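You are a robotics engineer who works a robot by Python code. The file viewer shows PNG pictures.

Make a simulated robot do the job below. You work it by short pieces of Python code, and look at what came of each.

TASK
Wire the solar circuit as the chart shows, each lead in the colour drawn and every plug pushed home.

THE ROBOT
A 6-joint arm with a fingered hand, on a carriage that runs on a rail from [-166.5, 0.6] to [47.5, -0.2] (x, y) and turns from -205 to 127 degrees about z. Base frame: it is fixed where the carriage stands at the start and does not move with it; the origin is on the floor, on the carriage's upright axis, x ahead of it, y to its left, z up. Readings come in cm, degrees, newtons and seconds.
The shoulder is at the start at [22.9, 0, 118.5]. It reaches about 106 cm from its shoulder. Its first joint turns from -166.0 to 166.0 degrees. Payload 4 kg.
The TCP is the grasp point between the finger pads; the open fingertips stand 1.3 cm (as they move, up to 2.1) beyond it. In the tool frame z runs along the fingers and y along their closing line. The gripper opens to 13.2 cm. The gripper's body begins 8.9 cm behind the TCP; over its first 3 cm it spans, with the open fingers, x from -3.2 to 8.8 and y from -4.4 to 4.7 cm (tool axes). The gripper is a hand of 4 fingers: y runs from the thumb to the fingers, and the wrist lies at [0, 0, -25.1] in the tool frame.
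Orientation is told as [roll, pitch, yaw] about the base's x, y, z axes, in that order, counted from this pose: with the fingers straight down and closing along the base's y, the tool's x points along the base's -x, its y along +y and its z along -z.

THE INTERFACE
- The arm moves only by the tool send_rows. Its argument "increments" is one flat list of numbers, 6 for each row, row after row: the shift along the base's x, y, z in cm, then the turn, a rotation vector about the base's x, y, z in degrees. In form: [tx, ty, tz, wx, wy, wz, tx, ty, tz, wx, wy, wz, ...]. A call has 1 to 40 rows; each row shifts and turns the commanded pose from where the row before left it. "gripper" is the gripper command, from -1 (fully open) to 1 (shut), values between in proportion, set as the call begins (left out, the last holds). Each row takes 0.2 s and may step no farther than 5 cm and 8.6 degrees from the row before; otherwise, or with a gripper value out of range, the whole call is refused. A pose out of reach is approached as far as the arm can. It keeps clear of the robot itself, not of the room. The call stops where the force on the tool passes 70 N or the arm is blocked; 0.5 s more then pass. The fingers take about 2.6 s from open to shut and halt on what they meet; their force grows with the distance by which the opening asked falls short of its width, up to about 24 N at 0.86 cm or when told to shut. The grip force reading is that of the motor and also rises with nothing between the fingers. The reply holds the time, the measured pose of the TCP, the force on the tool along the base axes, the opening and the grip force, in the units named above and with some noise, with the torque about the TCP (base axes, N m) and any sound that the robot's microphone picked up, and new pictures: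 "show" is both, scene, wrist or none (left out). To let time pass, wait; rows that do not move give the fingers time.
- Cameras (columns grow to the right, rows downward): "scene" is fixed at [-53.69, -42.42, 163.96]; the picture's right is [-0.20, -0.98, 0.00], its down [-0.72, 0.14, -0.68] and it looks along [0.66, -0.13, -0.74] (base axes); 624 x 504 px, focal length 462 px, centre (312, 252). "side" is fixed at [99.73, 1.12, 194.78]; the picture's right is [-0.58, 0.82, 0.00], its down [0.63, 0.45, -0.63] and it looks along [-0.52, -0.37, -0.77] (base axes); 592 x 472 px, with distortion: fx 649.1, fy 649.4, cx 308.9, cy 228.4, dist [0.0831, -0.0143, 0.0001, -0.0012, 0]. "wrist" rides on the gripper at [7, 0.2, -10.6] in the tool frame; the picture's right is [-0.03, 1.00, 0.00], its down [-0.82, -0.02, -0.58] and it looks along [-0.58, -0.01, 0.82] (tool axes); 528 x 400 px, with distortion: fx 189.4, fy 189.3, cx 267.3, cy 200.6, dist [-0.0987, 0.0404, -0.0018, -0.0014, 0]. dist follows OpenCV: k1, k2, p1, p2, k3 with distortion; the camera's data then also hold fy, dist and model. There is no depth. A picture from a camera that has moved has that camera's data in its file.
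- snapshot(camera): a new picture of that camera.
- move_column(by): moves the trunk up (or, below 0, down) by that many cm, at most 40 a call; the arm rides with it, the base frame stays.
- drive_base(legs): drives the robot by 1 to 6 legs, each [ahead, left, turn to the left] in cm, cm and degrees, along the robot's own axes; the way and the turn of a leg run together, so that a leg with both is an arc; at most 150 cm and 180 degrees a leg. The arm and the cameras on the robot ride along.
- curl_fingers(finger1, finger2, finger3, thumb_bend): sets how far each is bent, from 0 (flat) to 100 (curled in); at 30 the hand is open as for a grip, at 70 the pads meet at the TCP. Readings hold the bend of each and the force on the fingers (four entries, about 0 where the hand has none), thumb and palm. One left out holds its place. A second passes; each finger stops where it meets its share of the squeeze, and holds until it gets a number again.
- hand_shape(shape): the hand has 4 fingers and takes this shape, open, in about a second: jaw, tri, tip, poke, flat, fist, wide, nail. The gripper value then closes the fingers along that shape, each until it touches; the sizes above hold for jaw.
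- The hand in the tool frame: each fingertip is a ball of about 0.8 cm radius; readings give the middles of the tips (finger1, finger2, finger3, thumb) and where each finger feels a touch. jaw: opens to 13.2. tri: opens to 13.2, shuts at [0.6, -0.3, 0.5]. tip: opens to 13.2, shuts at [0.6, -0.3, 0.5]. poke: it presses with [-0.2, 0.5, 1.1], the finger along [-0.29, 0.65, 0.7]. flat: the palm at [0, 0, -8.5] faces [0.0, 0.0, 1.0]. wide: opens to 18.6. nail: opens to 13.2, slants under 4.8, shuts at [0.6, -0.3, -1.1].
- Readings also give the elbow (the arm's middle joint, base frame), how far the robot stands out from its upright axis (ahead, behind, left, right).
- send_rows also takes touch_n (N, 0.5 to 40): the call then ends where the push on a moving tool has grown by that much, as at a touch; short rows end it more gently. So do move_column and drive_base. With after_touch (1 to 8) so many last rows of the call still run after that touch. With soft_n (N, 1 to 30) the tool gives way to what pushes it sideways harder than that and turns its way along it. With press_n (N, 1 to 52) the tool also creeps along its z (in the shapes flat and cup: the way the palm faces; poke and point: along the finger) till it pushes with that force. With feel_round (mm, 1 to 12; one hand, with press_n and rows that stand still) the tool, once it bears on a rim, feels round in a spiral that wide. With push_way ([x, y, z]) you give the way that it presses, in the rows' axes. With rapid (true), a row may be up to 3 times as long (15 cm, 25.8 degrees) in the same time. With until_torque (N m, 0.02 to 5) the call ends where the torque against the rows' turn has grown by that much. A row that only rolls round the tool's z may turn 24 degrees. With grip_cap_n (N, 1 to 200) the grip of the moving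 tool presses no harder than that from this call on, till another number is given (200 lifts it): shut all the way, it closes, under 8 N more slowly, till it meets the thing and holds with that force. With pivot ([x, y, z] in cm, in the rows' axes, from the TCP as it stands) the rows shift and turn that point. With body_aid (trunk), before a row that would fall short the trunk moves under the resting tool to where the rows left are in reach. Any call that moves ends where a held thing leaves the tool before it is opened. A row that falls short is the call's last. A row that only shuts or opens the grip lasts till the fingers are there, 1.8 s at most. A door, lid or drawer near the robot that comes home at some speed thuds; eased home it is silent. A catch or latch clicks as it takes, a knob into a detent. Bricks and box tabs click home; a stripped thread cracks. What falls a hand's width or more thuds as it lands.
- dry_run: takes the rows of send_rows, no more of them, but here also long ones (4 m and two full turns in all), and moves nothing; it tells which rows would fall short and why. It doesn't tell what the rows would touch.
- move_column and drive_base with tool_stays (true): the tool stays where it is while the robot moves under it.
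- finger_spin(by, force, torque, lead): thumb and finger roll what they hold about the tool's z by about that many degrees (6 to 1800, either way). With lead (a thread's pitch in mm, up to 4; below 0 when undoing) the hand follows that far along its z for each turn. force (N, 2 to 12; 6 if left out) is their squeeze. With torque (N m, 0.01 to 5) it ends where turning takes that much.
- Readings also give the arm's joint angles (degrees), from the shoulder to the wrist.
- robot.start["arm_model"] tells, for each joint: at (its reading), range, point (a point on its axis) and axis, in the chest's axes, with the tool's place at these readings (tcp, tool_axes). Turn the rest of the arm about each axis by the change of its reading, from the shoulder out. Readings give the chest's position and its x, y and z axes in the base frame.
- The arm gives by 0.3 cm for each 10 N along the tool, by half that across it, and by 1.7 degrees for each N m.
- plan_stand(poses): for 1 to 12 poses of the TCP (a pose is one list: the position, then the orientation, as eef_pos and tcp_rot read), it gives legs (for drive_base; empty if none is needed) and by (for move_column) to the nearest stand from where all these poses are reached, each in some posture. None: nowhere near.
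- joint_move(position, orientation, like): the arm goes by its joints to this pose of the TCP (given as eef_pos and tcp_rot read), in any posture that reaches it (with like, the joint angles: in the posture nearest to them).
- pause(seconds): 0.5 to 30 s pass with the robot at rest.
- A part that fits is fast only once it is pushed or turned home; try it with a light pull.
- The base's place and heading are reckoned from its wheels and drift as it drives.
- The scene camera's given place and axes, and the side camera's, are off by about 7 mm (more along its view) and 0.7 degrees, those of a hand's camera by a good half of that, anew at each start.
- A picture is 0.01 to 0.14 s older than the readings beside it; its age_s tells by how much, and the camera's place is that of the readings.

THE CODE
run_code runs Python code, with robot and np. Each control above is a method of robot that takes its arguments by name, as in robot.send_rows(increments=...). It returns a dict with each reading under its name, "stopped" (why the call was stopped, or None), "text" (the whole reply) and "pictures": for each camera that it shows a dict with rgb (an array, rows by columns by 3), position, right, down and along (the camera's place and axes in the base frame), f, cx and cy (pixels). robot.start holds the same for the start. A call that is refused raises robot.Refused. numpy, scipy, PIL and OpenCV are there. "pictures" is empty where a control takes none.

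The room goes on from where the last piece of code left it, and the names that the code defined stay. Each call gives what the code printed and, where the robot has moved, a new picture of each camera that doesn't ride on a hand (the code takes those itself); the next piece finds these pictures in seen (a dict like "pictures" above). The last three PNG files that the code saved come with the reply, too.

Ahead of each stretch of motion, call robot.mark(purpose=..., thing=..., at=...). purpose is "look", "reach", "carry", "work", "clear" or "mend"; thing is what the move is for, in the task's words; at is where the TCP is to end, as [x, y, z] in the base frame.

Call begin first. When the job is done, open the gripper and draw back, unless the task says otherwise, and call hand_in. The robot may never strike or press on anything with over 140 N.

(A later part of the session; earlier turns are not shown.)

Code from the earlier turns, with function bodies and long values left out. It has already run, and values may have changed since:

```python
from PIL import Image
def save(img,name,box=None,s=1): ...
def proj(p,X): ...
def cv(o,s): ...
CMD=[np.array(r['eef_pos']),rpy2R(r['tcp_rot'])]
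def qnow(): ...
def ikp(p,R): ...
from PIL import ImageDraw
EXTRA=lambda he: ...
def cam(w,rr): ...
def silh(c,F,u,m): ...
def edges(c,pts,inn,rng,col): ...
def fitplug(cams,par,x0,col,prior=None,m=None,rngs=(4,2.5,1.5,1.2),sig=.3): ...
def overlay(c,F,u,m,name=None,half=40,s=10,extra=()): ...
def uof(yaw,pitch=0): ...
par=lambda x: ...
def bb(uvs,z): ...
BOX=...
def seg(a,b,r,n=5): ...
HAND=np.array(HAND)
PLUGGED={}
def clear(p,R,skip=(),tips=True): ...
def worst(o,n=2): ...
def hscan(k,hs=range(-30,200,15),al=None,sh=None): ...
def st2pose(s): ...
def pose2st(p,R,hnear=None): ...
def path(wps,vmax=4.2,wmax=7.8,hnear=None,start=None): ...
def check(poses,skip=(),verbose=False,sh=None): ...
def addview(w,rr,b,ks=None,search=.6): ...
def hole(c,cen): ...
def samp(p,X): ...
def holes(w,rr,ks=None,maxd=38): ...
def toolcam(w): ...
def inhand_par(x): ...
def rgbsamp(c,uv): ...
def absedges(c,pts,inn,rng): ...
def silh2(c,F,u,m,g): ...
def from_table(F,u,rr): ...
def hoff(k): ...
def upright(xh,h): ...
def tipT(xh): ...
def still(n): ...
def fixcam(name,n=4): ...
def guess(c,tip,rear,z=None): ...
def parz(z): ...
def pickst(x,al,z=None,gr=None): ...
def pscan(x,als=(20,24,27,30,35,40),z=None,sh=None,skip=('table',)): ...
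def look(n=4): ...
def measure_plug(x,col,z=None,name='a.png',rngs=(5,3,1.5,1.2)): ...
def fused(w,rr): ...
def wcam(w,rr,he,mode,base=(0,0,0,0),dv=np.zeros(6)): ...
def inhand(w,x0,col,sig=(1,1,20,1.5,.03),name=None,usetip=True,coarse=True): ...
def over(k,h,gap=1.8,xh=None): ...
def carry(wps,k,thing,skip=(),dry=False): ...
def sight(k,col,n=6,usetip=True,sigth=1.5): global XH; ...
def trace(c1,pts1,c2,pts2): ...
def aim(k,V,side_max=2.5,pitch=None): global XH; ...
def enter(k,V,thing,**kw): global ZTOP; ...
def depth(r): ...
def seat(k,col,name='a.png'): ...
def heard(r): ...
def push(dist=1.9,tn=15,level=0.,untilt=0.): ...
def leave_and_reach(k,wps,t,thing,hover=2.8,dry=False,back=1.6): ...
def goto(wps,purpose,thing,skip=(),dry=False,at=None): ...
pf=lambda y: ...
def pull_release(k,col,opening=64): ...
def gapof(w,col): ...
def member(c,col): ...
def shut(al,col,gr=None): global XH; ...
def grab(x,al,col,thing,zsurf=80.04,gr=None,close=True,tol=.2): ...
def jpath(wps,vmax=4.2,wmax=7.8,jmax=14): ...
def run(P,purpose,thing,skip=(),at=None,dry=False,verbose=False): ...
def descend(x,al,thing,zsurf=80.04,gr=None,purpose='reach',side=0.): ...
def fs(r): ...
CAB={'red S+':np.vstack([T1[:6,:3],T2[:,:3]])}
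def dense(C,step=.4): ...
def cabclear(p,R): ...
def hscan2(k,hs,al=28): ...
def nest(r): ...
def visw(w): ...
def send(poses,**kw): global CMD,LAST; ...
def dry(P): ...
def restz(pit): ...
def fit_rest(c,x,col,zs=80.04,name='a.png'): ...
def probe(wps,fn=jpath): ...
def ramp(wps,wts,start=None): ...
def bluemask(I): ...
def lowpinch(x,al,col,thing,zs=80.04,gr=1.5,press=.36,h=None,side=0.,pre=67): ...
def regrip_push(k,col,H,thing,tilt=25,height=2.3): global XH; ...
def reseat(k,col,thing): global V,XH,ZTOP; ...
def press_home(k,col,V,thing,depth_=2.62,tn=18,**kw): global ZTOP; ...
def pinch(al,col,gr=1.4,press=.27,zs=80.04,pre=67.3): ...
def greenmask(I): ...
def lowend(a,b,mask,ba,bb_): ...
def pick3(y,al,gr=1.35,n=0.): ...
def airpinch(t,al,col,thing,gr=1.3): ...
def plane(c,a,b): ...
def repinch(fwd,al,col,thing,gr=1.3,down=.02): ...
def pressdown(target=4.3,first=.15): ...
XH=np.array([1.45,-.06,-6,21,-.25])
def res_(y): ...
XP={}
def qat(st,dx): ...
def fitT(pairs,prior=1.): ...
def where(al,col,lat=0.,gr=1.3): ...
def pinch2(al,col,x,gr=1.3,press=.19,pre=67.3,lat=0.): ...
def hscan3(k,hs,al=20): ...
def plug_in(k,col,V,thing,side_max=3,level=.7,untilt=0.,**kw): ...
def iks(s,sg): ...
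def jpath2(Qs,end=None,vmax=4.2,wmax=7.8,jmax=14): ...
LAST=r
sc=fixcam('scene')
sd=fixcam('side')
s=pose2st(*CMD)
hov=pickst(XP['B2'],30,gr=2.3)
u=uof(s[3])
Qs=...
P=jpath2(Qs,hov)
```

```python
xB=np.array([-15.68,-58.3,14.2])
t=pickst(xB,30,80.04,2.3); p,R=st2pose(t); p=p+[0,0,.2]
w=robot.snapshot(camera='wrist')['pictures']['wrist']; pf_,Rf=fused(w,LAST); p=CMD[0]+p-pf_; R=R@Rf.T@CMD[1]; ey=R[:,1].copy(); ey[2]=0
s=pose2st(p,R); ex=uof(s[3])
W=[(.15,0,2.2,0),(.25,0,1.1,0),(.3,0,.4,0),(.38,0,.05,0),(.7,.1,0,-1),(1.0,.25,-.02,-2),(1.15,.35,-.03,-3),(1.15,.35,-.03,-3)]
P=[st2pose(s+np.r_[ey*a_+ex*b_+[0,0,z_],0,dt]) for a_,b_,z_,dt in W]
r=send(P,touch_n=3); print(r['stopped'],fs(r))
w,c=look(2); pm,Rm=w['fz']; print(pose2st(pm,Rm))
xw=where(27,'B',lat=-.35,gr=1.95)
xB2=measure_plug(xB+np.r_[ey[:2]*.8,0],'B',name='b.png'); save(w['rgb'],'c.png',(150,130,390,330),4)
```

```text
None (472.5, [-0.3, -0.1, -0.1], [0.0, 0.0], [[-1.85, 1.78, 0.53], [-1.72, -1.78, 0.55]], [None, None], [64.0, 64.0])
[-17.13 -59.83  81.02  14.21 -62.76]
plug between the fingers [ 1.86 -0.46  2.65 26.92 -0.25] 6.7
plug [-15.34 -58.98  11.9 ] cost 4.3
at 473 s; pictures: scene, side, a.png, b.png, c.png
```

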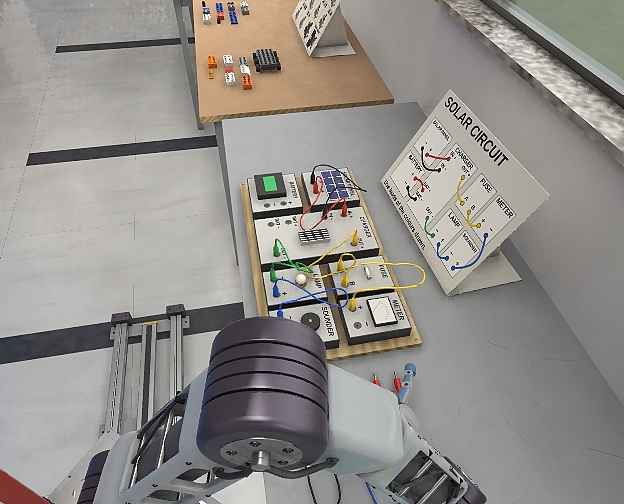

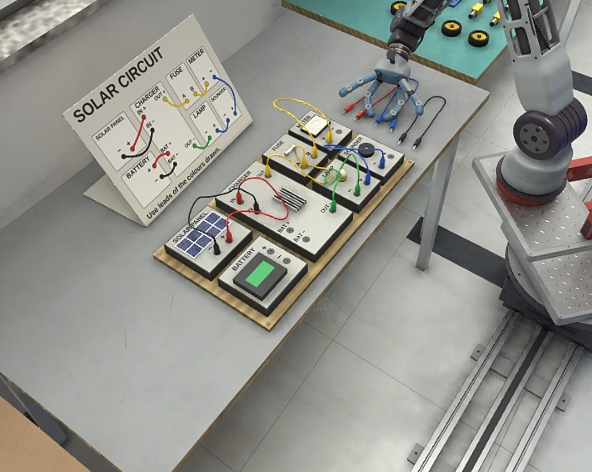

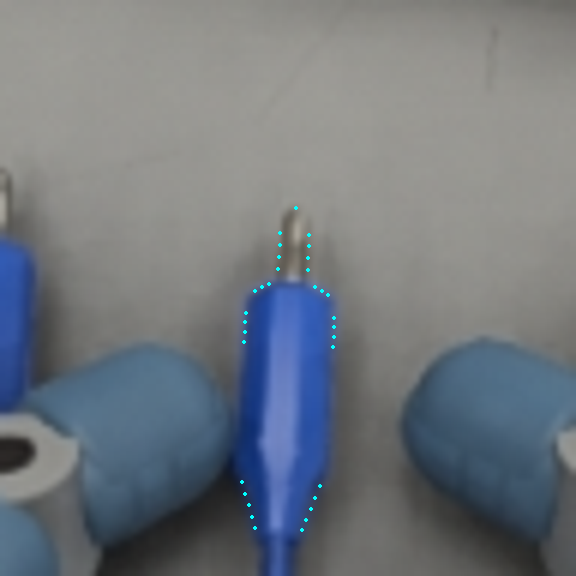

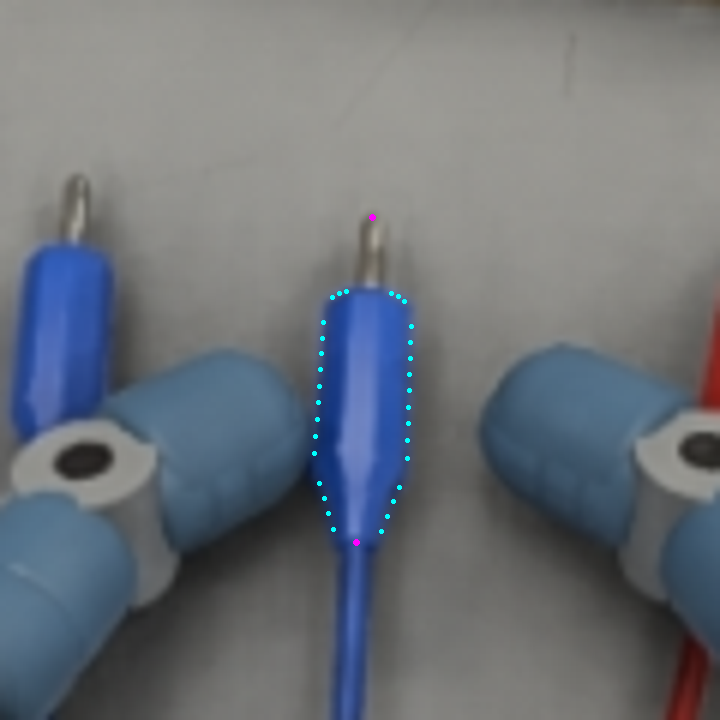

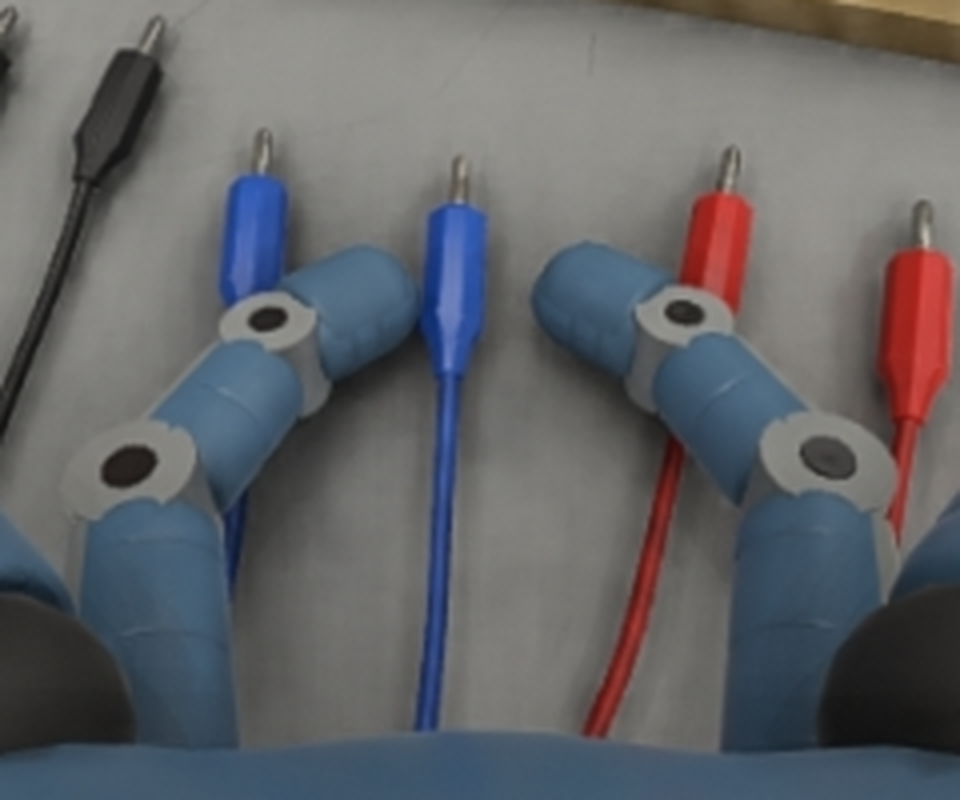

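```python
s=pose2st(*CMD); ey=CMD[1][:,1].copy(); ey[2]=0; ex=uof(s[3])
W=[(-.08,.3,0,-3),(-.12,.56,-.04,-7),(-.12,.56,-.14,-7),(-.12,.56,-.24,-7),(-.12,.56,-.34,-7),(-.12,.56,-.42,-7),(-.12,.56,-.42,-7)]
P=[st2pose(s+np.r_[ey*a_+ex*b_+[0,0,z_],0,dt]) for a_,b_,z_,dt in W]
r=send(P,touch_n=1.8); print(r['stopped'] is not None,fs(r)); w=robot.snapshot(camera='wrist')['pictures']['wrist']; pm,Rm=fused(w,r); print(pose2st(pm,Rm))
xw=where(20,'B',lat=-.3)
save(w['rgb'],'c.png',(150,130,390,330),4)
```

```text
True (474.2, [-0.3, 0.4, 1.3], [0.6, 0.0], [[-1.85, 1.78, 0.53], [-1.8, -1.73, 0.41]], [[-2.41, 1.71, 1.04], None], [64.0, 65.0])
[-16.73 -59.64  80.77  14.28 -69.73]
plug between the fingers [ 1.46 -0.38  3.15 20.27 -0.24] 4.2
at 474 s; pictures: scene, side, a.png, c.png
```

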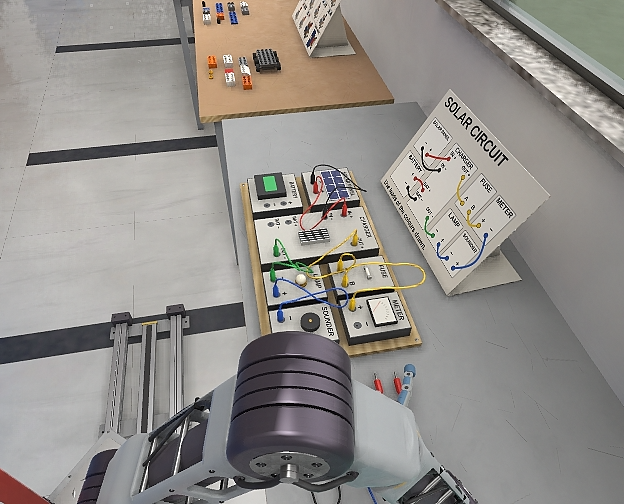

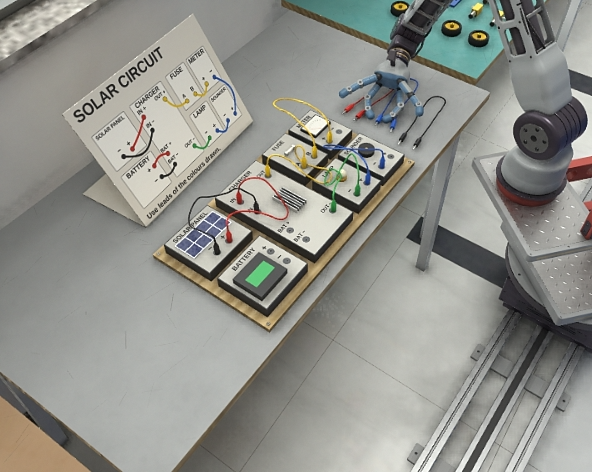

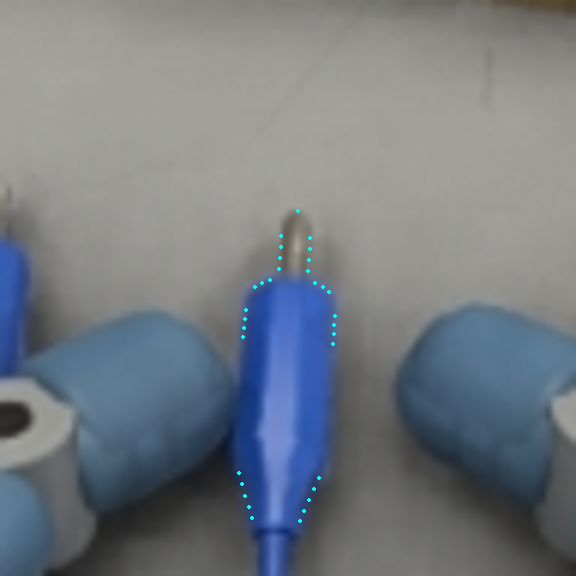

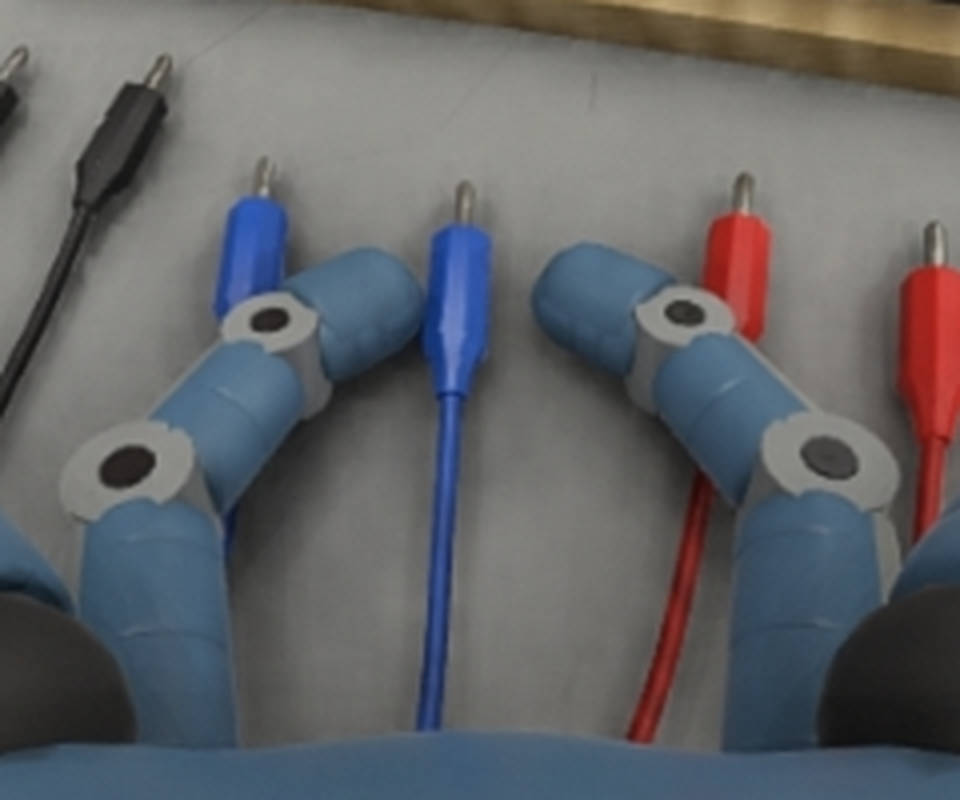

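```python
ok=pinch2(20,'B',xw); print(ok,nest(LAST)); XH[4]=-.22
sc=fixcam('scene'); sd=fixcam('side')
a=cv((250,220),4); b=cv((250,70),6)
save(sc['rgb'],'b.png',(250,220,450,370),5); save(sd['rgb'],'c.png',(250,70,420,210),6)
```

```text
light (475.9, [-0.5, 0.0, 0.5], [0.1, 0.2], [[-1.78, 1.36, 0.43], [-1.8, -1.43, 0.55]], [None, None], [67.0, 66.0])
pressed [0.19, 0.34, 4.62] (477.0, [0.8, 0.0, 5.0], [3.8, 1.9], [[-1.78, 1.36, 0.43], [-1.84, -1.28, 0.51]], [[-2.32, 1.1, 1.28], [-2.12, -1.02, 0.97]], [67.0, 67.0])
[0.1, 9.9, 6.8, 0.0, 0.0, 0.0] [[-1.72, 1.22, 0.49], [-1.88, -1.06, 0.38]] [None, [-2.02, 0.73, 0.76], [-1.98, -0.54, 0.37], None]
in hand [ 1.24  0.07  0.95 20.15 -0.25] 9.8
(478.3, [1.4, -0.3, 3.7], [9.9, 6.8], [[-1.72, 1.22, 0.49], [-1.88, -1.06, 0.38]], [[-2.02, 0.73, 0.76], [-1.98, -0.54, 0.37]], [68.0, 69.0])
True (-0.52, 2.28)
at 478 s; pictures: scene, side, a.png, b.png, c.png
```

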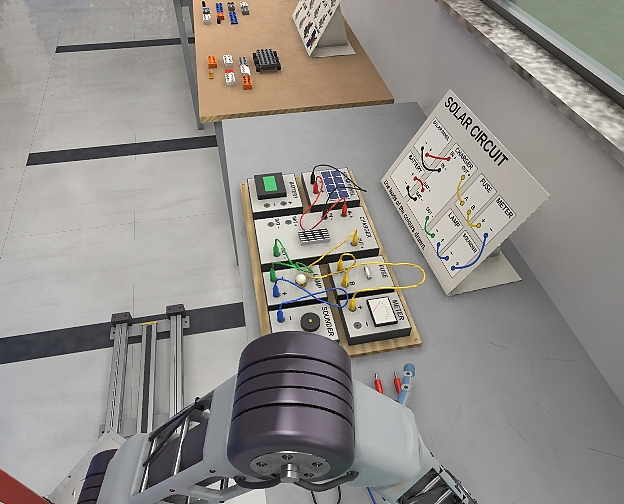

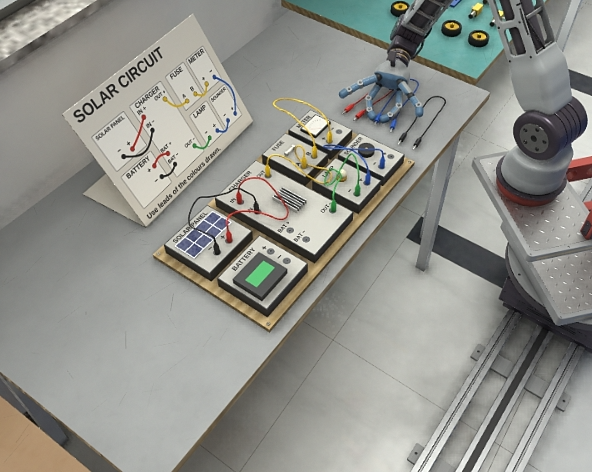

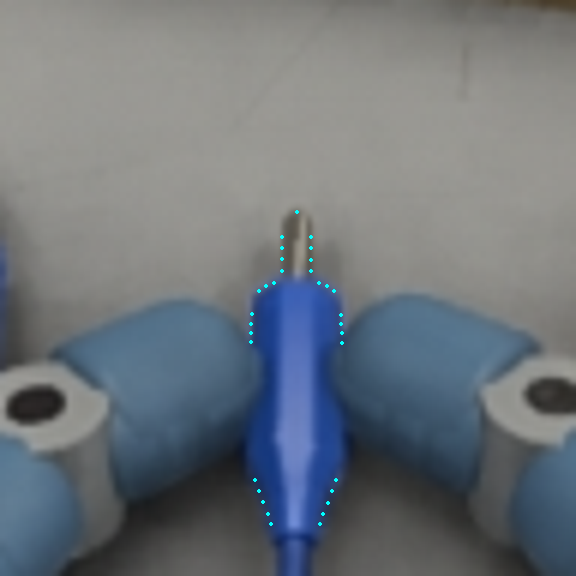

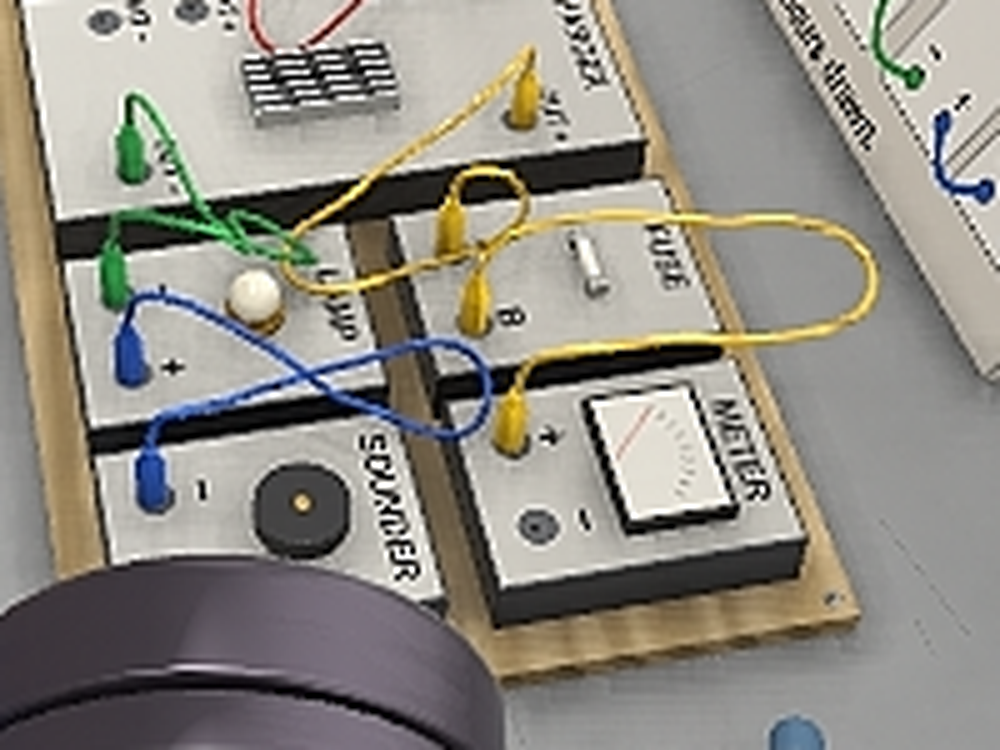

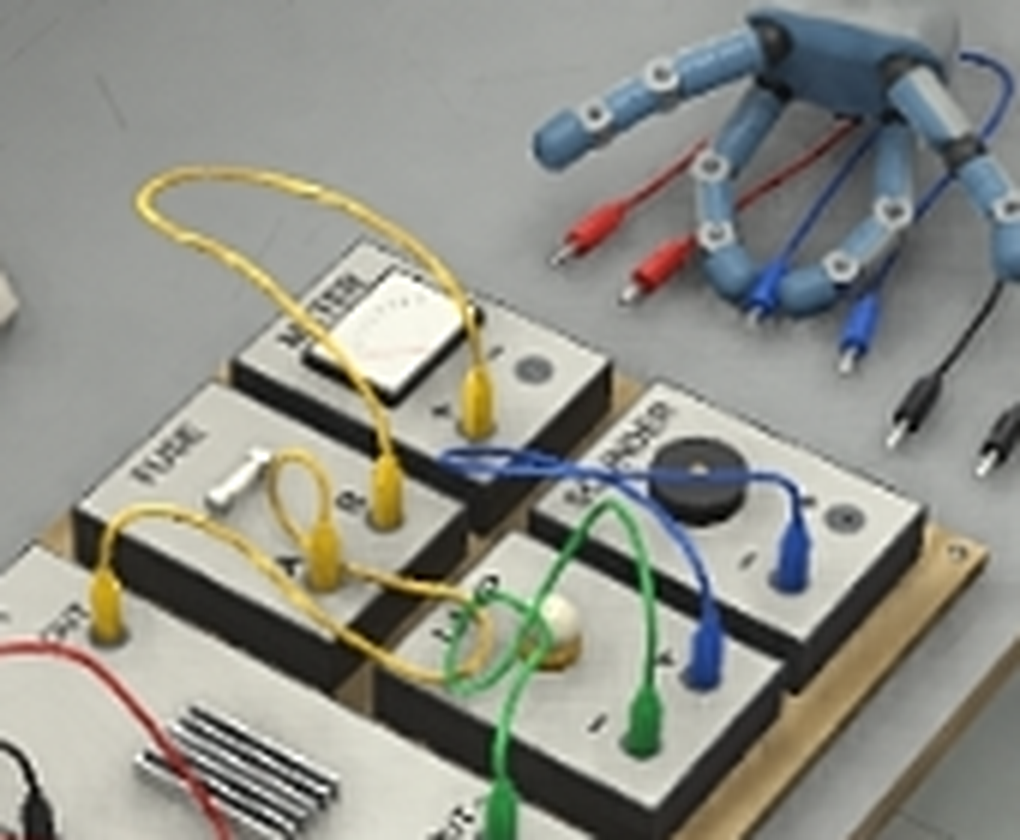

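```python
a=cv((250,220),5); b=cv((250,70),6)
pa=[a(*q) for q in [(520,375),(535,358),(580,352),(650,343),(720,340),(800,334),(850,312),(874,275),(855,240),(800,221),(700,218),(600,215),(540,225),(495,248),(481,270)]]
pb=[b(*q) for q in [(478,360),(472,320),(450,280),(410,238),(350,205),(280,180),(200,172),(155,182),(140,203),(160,225),(230,258),(300,320),(360,380),(383,420),(387,460)]]
T1=trace(sc,pa[:8],sd,pb[:9]); T2=trace(sc,pa[8:],sd,pb[7:]); T=np.r_[T1,T2]; print(T.round(1))
CAB['y2']=np.r_[[[1,-63.3,87.6]],T[:,:3],[[7.5,-63.3,87.6]]]
print(CAB['blue'].round(1))
im=Image.fromarray(sc['rgb']).crop((250,220,450,370)).resize((1000,750),Image.LANCZOS); d=ImageDraw.Draw(im)
for k,v in CAB.items():
    for q in (proj(sc,v)-[249.5,219.5])*5: d.ellipse([q[0]-3,q[1]-3,q[0]+3,q[1]+3],fill=(255,0,255))
im.save('a.png')
hscan3('M-',(-45,-35,-25,-15,15,25,30,35,40,45,125),al=22)
```

```text
[[  1.3 -63.2  88.7   0. ]
 [  1.1 -63.6  89.9   0. ]
 [  0.4 -65.3  90.7   0. ]
 [ -0.1 -67.9  91.3   0. ]
 [ -0.4 -70.7  91.2   0. ]
 [ -0.4 -74.1  90.8   0. ]
 [  0.5 -76.6  90.5   0. ]
 [  2.2 -78.3  90.5   0. ]
 [  3.3 -77.7  91.5   0. ]
 [  5.  -76.   91.2   0. ]
 [  5.5 -71.7  91.6   0.1]
 [  6.6 -67.8  91.5   0. ]
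 [  7.1 -65.4  90.8   0. ]
 [  7.3 -63.7  89.5   0. ]
 [  7.5 -63.2  87.9   0. ]]
[[  7.5 -48.2  87.5]
 [  7.7 -48.4  88.6]
 [  6.9 -49.6  90. ]
 [  6.  -51.2  89.6]
 [  4.8 -53.1  88.9]
 [  3.6 -55.   87.7]
 [  2.5 -57.1  86.4]
 [  1.8 -59.3  85.2]
 [  1.7 -61.   84.5]
 [  3.  -62.5  84.7]
 [  4.4 -62.7  85.2]
 [  5.1 -61.5  86.3]
 [  4.6 -58.4  87.1]
 [  3.5 -55.4  87.9]
 [  2.6 -52.7  88.6]
 [  1.7 -50.   89.3]
 [  1.5 -48.5  89. ]
 [  1.  -48.2  87.5]]
M- -45 (array([32, 86, 84, 80]), 31) [('plug FB', 0.6), ('plug M+', 0.6)] {'blue': 1.0, 'yellow': 2.5, 'y2': -0.6} view 1.8
M- -35 (array([31, 87, 83, 73]), 32) [('meter', 0.5), ('plug M+', 1.3)] {'blue': 0.4, 'yellow': 3.3, 'y2': -0.6} view 2.0
M- -25 (array([30, 88, 81, 66]), 34) [('meter', 0.4), ('plug M+', 2.0)] {'blue': -0.2, 'yellow': 4.3, 'y2': -0.7} view 1.7
M- -15 (array([29, 91, 79, 59]), 36) [('meter', 0.4), ('sounder', 1.6)] {'blue': -0.9, 'yellow': 2.7, 'y2': 0.2} view 1.0
M- 15 (array([ 24, 100,  69,  38]), 46) [('sounder', -0.5), ('meter', 0.5)] {'blue': 1.7, 'yellow': 3.7, 'y2': -0.9} view 1.1
M- 25 (array([ 22, 103,  65,  31]), 44) [('sounder', -0.1), ('meter', 0.6)] {'blue': 2.9, 'yellow': 4.5, 'y2': -0.8} view 1.8
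M- 30 (array([ 20, 105,  63,  27]), 42) [('meter', 0.7), ('sounder', 0.7)] {'blue': 3.4, 'yellow': 4.0, 'y2': -0.7} view 2.1
M- 35 (array([ 19, 107,  61,  23]), 40) [('meter', 0.8), ('fuse', 1.2)] {'blue': 3.6, 'yellow': 3.3, 'y2': -0.6} view 2.4
M- 40 (array([ 18, 108,  58,  19]), 39) [('fuse', 0.7), ('meter', 0.9)] {'blue': 2.9, 'yellow': 2.6, 'y2': -0.6} view 2.7
M- 45 (array([ 17, 110,  56,  16]), 37) [('fuse', 0.5), ('plug FB', 0.5)] {'blue': 2.2, 'yellow': 1.9, 'y2': -0.5} view 3.0
M- 125 (array([  5, 126,  27, -97]), 21) [('sounder', 1.1), ('plug M+', 1.4)] {'blue': -0.0, 'yellow': 7.0, 'y2': 1.9} view 5.3
at 478 s; pictures: a.png
```

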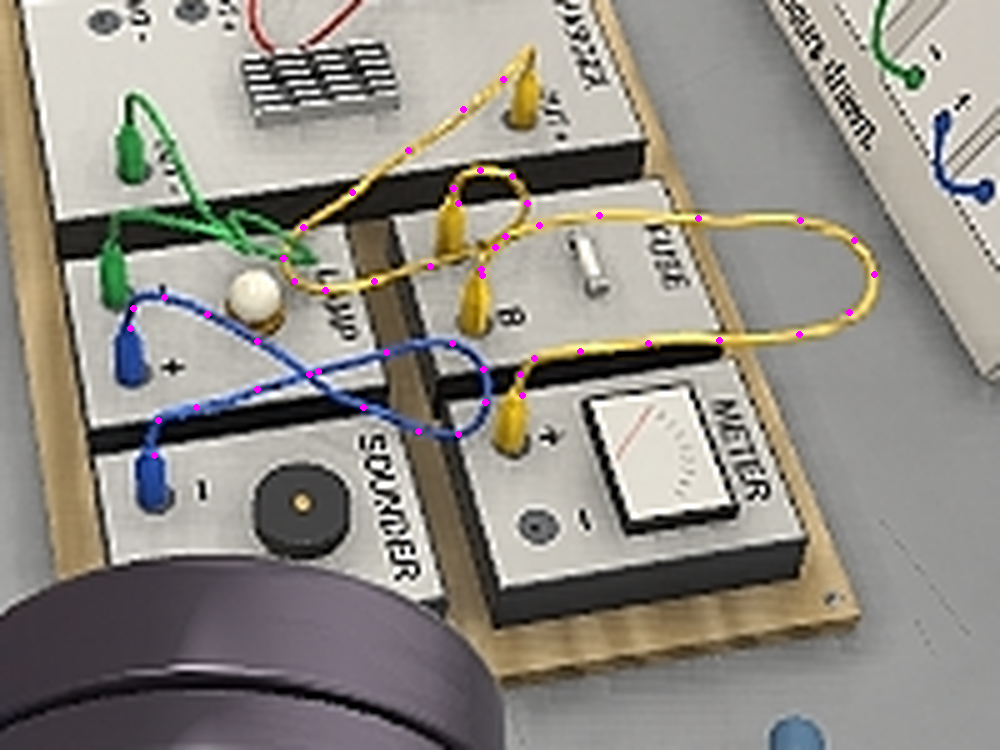

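```python
e=over('M-',35,1.5)
P=jpath([[-16,-59.8,84.3,15,-64],[-11.5,-61.5,90.5,23,-30],[-5.5,-63,93.3,32,8],[e[0]-.2,e[1],91.3,35,19],e])
print([ (min(v[0] for k,v in cabclear(*p).items())) for p in P]); d=dry(P); print(d)
if d==['every row is in reach'] and run(P,'carry','second blue lead: plug to METER minus',skip=('table','M-')):
    print(nest(LAST)); V=sight('M-','B',n=2,sigth=2.5)
    sd=fixcam('side'); save(sd['rgb'],'c.png',(290,50,480,200),5)
```

```text
[13.3, 11.2, 9.5, 7.9, 6.5, 4.8, 3.1, 1.9, 1.5, 2.2, 3.3, 1.9, -0.5, -0.7]
['every row is in reach']
rows 14 margin 25.0 max step 8.0 min|J5| 64.0 end [  5  17 105 -22  64  20] [('plug M+', 2.2), ('fuse', 3.4), ('plug FB', 3.5)]
{'time': 481.5, 'stopped': None, 'contact_force': [0.2, 0.1, 0.2], 'grip_force': 6.2, 'joint angles': [5.5, 16.6, 0.0, 104.7, -22.3, 63.7, 20.0]}
(-0.13, 2.26)
in hand [ 1.24  0.07  0.95 20.15 -0.22] -> [ 1.22  0.04  0.93 22.65 -0.23] 8.9 disc (array([0.08, 0.03, 0.  ]), 0.009, 0.815)
hole [-0.14  0.1   0.  ] 0.78 before [[-0.08, 0.12, 0.89, 32.52], [-0.12, 0.1, 0.76, 17.66]]
at 482 s; pictures: scene, side, a.png, b.png, c.png
```

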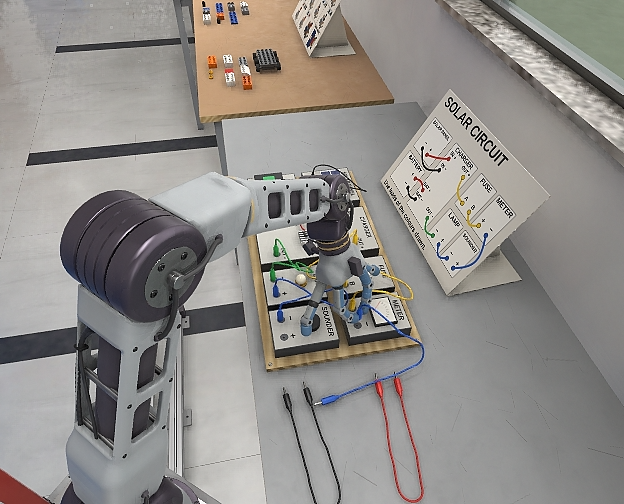

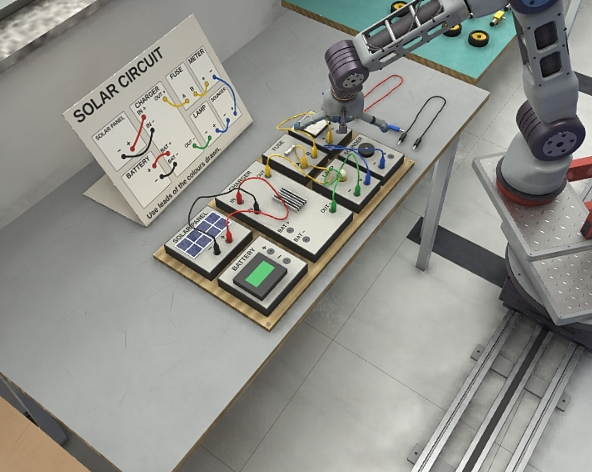

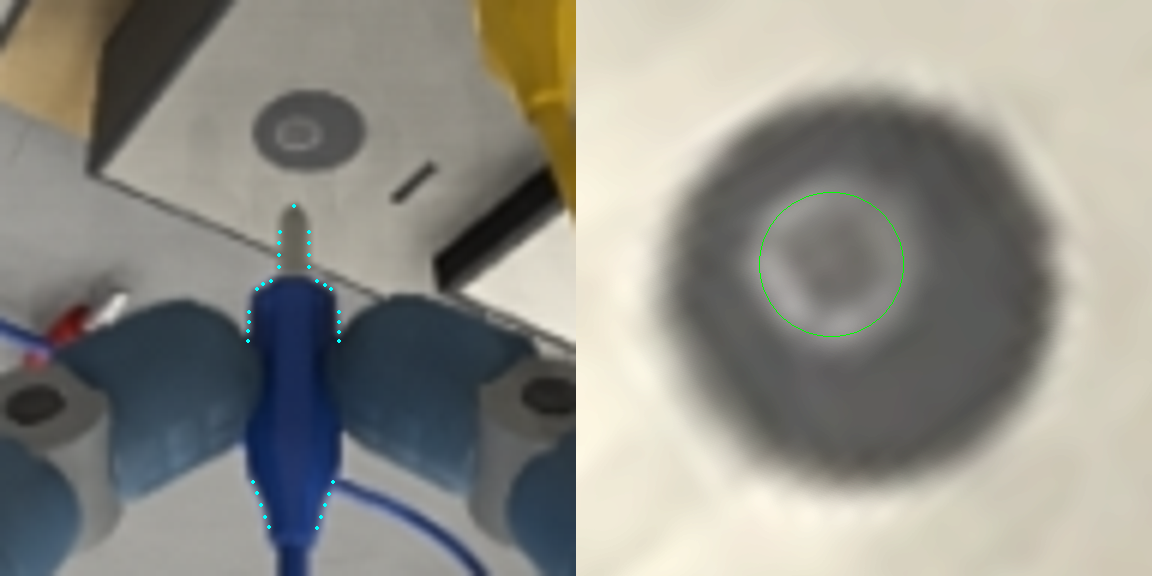

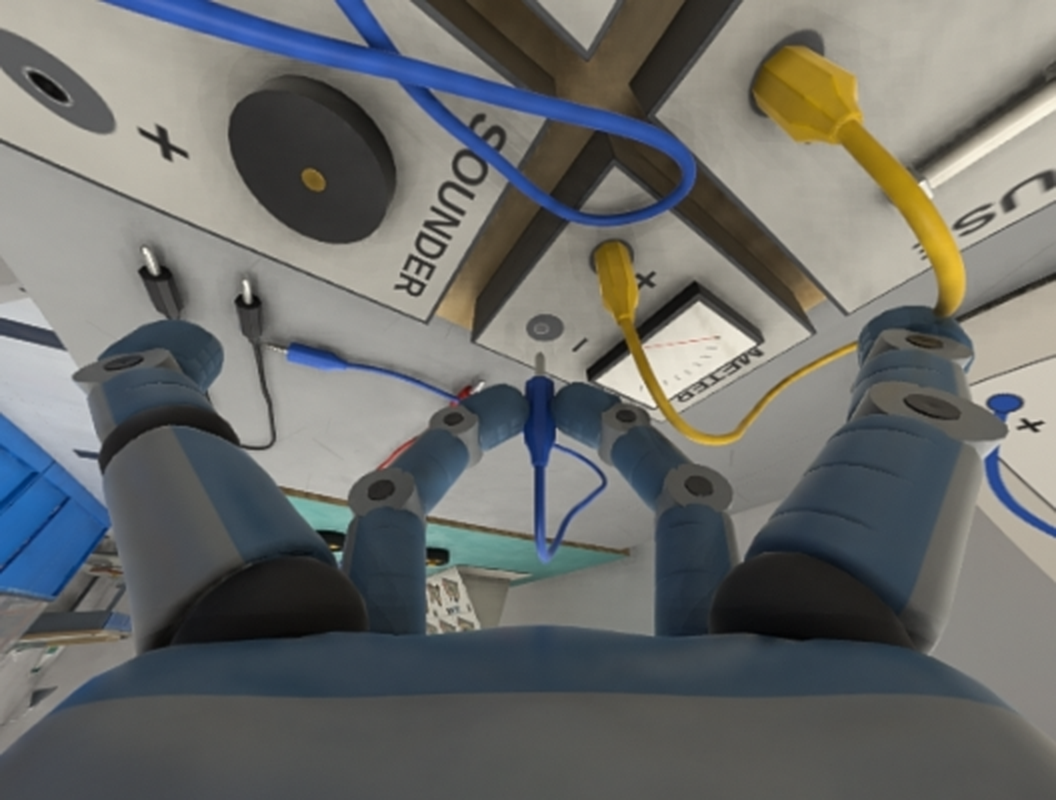

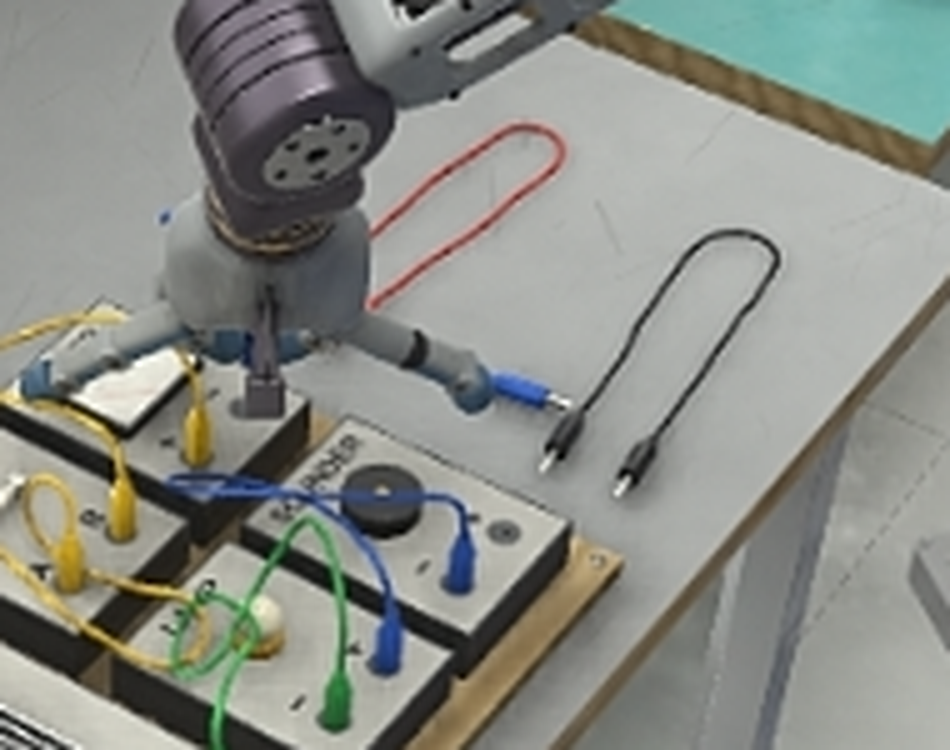

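```python
ok=plug_in('M-','B',V,'second blue lead: plug into METER minus'); print(ok,PLUGGED)
sc=fixcam('scene'); sd=fixcam('side'); save(sc['rgb'],'b.png',(270,300,450,440),6); save(sd['rgb'],'c.png',(290,50,480,200),5)
```

```text
shift [ 0.21 -0.02 -1.5 ] turn [-0.56  2.71  0.02]
depth 0.6 stopped True F [0.4, -0.4, 0.3] fingers [0.0, 6.6, 6.9, 0.1, 0.0, 0.0] []
(484.9, [0.4, -0.4, 0.3], [6.6, 6.9], [[-1.72, 1.22, 0.49], [-1.83, -1.04, 0.37]], [[-1.83, 0.56, 0.55], [-1.8, -0.56, 0.35]], [68.0, 69.0])
depth 1.93 stopped False F [-2.2, 1.3, 14.8] fingers [0.1, 9.9, 10.2, 0.0, 0.0, 0.0] ['heard: snap']
None
(486.9, [-2.2, 1.3, 14.8], [9.9, 10.2], [[-1.79, 1.1, 0.37], [-1.83, -1.04, 0.37]], [[-1.69, 0.57, 0.58], [-1.93, -0.66, 0.4]], [69.0, 69.0])
in hand [ 0.86 -0.09 -2.05 23.46 -0.23] body front [0.02 0.25 0.01]
pull [-0.31, -0.3, -2.82] []
in hand [ 1.11 -0.03 -0.11 22.46 -0.24] body front [0.11 0.18 0.02]
released [0.1, 0.0, 0.0, 0.0, 0.0, 0.1]
True {'S+': 'R', 'IN+': 'R', 'S-': 'K', 'FA': 'Y', 'O+': 'Y', 'N-': 'B', 'L+': 'B', 'O-': 'G', 'L-': 'G', 'IN-': 'K', 'M+': 'Y', 'FB': 'Y', 'M-': 'B'}
at 489 s; pictures: scene, side, a.png, b.png, c.png
```

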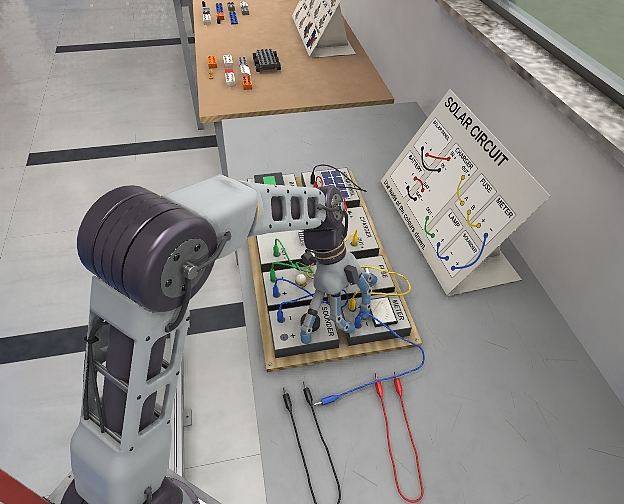

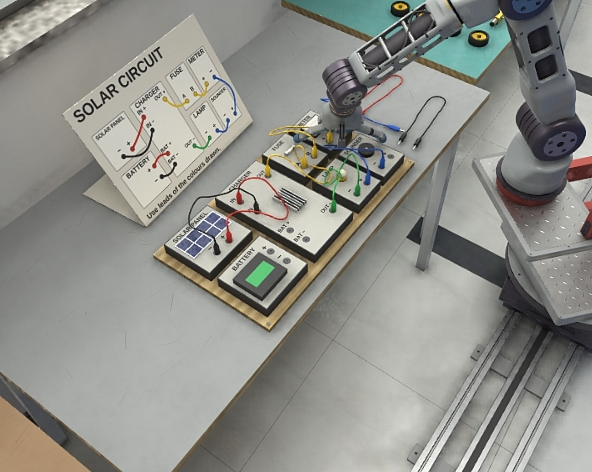

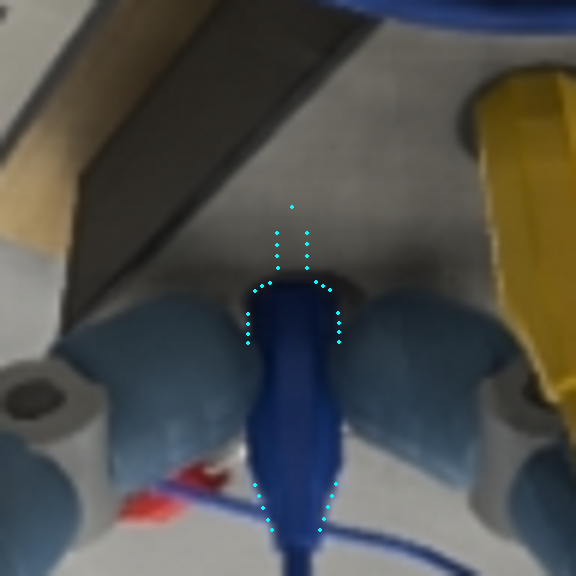

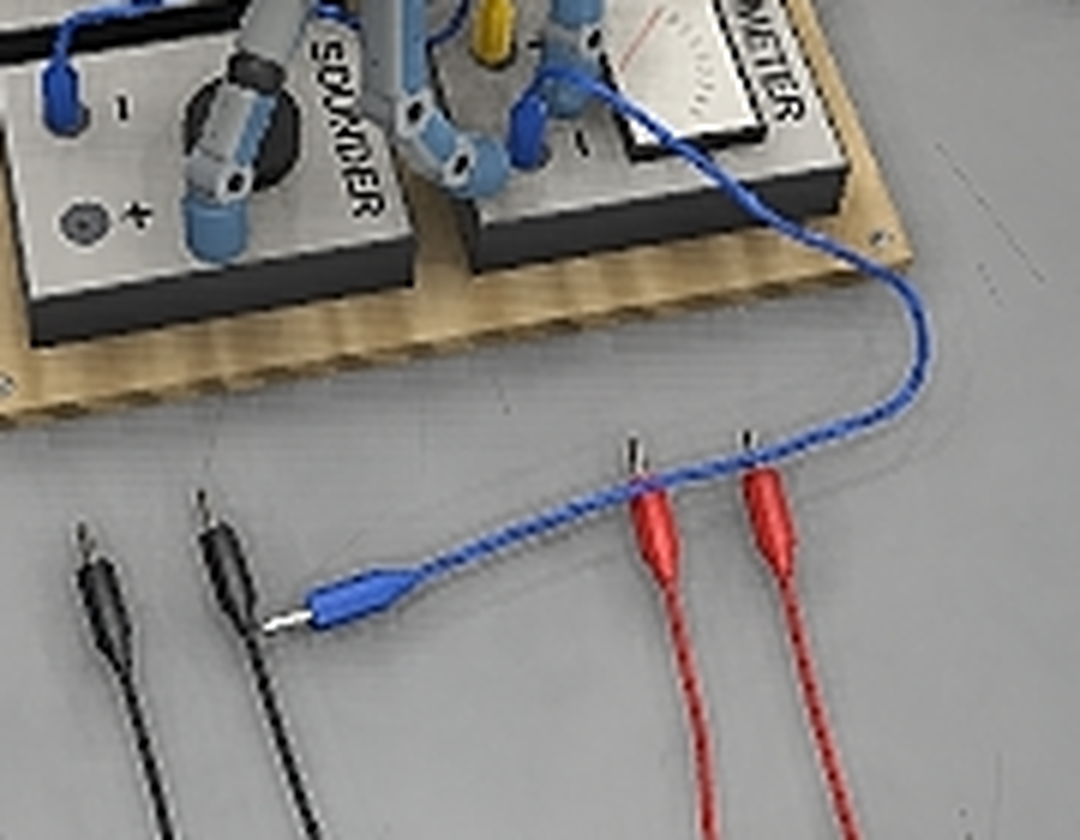

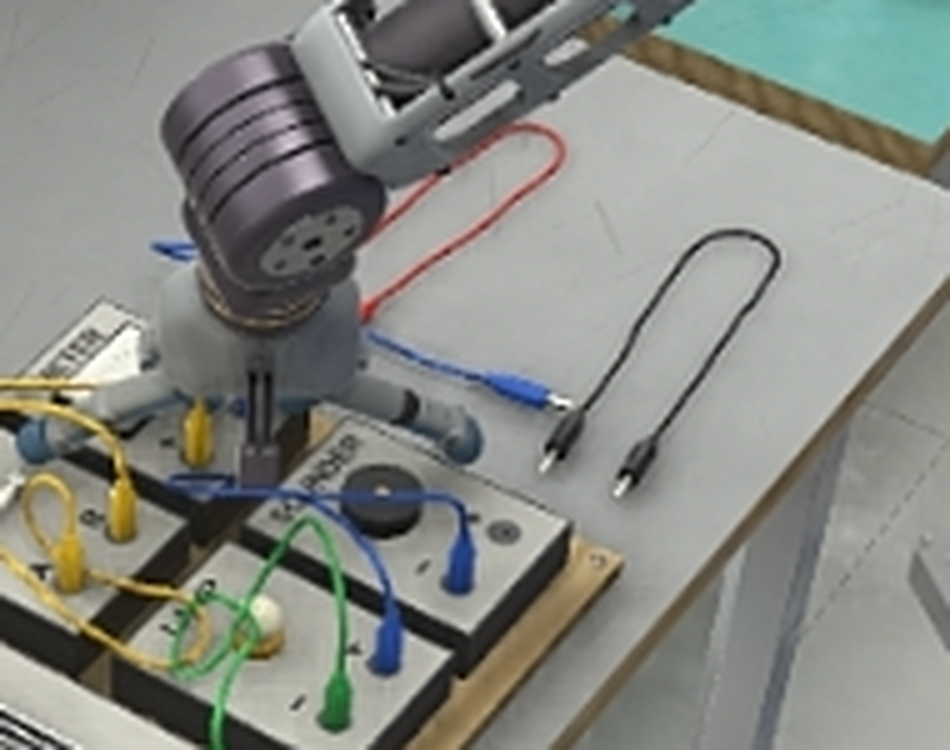

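```python
a=cv((270,300),6); b=cv((290,50),5)
x0=guess(sc,a(263,628),a(420,577)); print(x0)
xB,s_=fitplug([sc,sd],par,x0,'B'); print(xB,s_.cost)
Image.fromarray(np.hstack([np.array(overlay(c_,*par(xB),None,half=24,s=12)) for c_ in (sc,sd)])).save('a.png')
pscan(xB)
for al in (20,24,28):
    for dh in (0,-4,-8):
        s=pickst(xB,al); s[3]+=dh; p,R=st2pose(s); C=p+HAND[:,:3]@R.T
        x0_,x1,y0,y1,z1=BOX['modules']; dd=np.c_[np.maximum(np.maximum(x0_-C[:,0],C[:,0]-x1),0),np.maximum(np.maximum(y0-C[:,1],C[:,1]-y1),0),np.maximum(C[:,2]-z1,0)]; d=np.linalg.norm(dd,axis=1)-HAND[:,3]; i=d.argmin()
        print(al,dh,worst(clear(p,R,('table',)),3),HAND[i],C[i].round(1))
print(qnow(),pose2st(*CMD))
```

```text
[-16.   -53.21  97.57]
[-16.06 -52.88  98.26] 14.721672982858681
20 [[33, 43, 97, 8, 110, -84], [33, 43, 97, -172, -110, 96]] [('modules', -0.3), ('board', 1.7), ('sounder', 1.8)]
24 [[32, 40, 98, 8, 107, -84], [32, 40, 98, -172, -107, 96]] [('modules', -0.3), ('board', 1.8), ('sounder', 1.8)]
27 [[32, 39, 99, 8, 105, -84], [32, 39, 99, -172, -105, 96]] [('modules', -0.3), ('sounder', 1.9), ('board', 1.9)]
30 [[32, 37, 100, 8, 102, -84], [32, 37, 100, -172, -102, 96]] [('modules', -0.3), ('sounder', 1.9), ('board', 2.0)]
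35 [[32, 34, 103, 7, 98, -84], [32, 34, 103, -173, -98, 96]] [('modules', -0.3), ('sounder', 2.0), ('board', 2.2)]
40 [[32, 31, 105, 7, 94, -84], [32, 31, 105, -173, -94, 96]] [('modules', -0.4), ('sounder', 2.0), ('board', 2.4)]
20 0 [('modules', -0.3), ('board', 1.7), ('sounder', 1.8)] [ 1.8 10.1 -1.3  0.9] [ -5.8 -53.2  84.8]
20 -4 [('modules', -0.3), ('sounder', 1.8), ('board', 1.9)] [ 1.8 10.1 -1.3  0.9] [ -5.8 -53.9  84.8]
20 -8 [('modules', -0.3), ('sounder', 1.8), ('board', 2.1)] [ 1.8 10.1 -1.3  0.9] [ -5.8 -54.6  84.8]
24 0 [('modules', -0.3), ('board', 1.8), ('sounder', 1.8)] [ 1.8 10.1 -1.3  0.9] [ -5.8 -52.9  84.9]
24 -4 [('modules', -0.3), ('sounder', 1.8), ('board', 2.0)] [ 1.8 10.1 -1.3  0.9] [ -5.8 -53.6  84.9]
24 -8 [('modules', -0.3), ('sounder', 1.8), ('board', 2.2)] [ 1.8 10.1 -1.3  0.9] [ -5.8 -54.3  84.9]
28 0 [('modules', -0.3), ('sounder', 1.9), ('board', 1.9)] [ 1.8 10.1 -1.3  0.9] [ -5.9 -52.6  84.9]
28 -4 [('modules', -0.3), ('sounder', 1.8), ('board', 2.1)] [ 1.8 10.1 -1.3  0.9] [ -5.8 -53.3  84.9]
28 -8 [('modules', -0.3), ('sounder', 1.8), ('board', 2.3)] [ 1.8 10.1 -1.3  0.9] [ -5.8 -54.1  84.9]
[  4.1  19.3 106.5 -25.6  61.1  23.8] [ -2.84 -62.87  85.46  35.22  22.6 ]
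at 489 s; pictures: a.png
```

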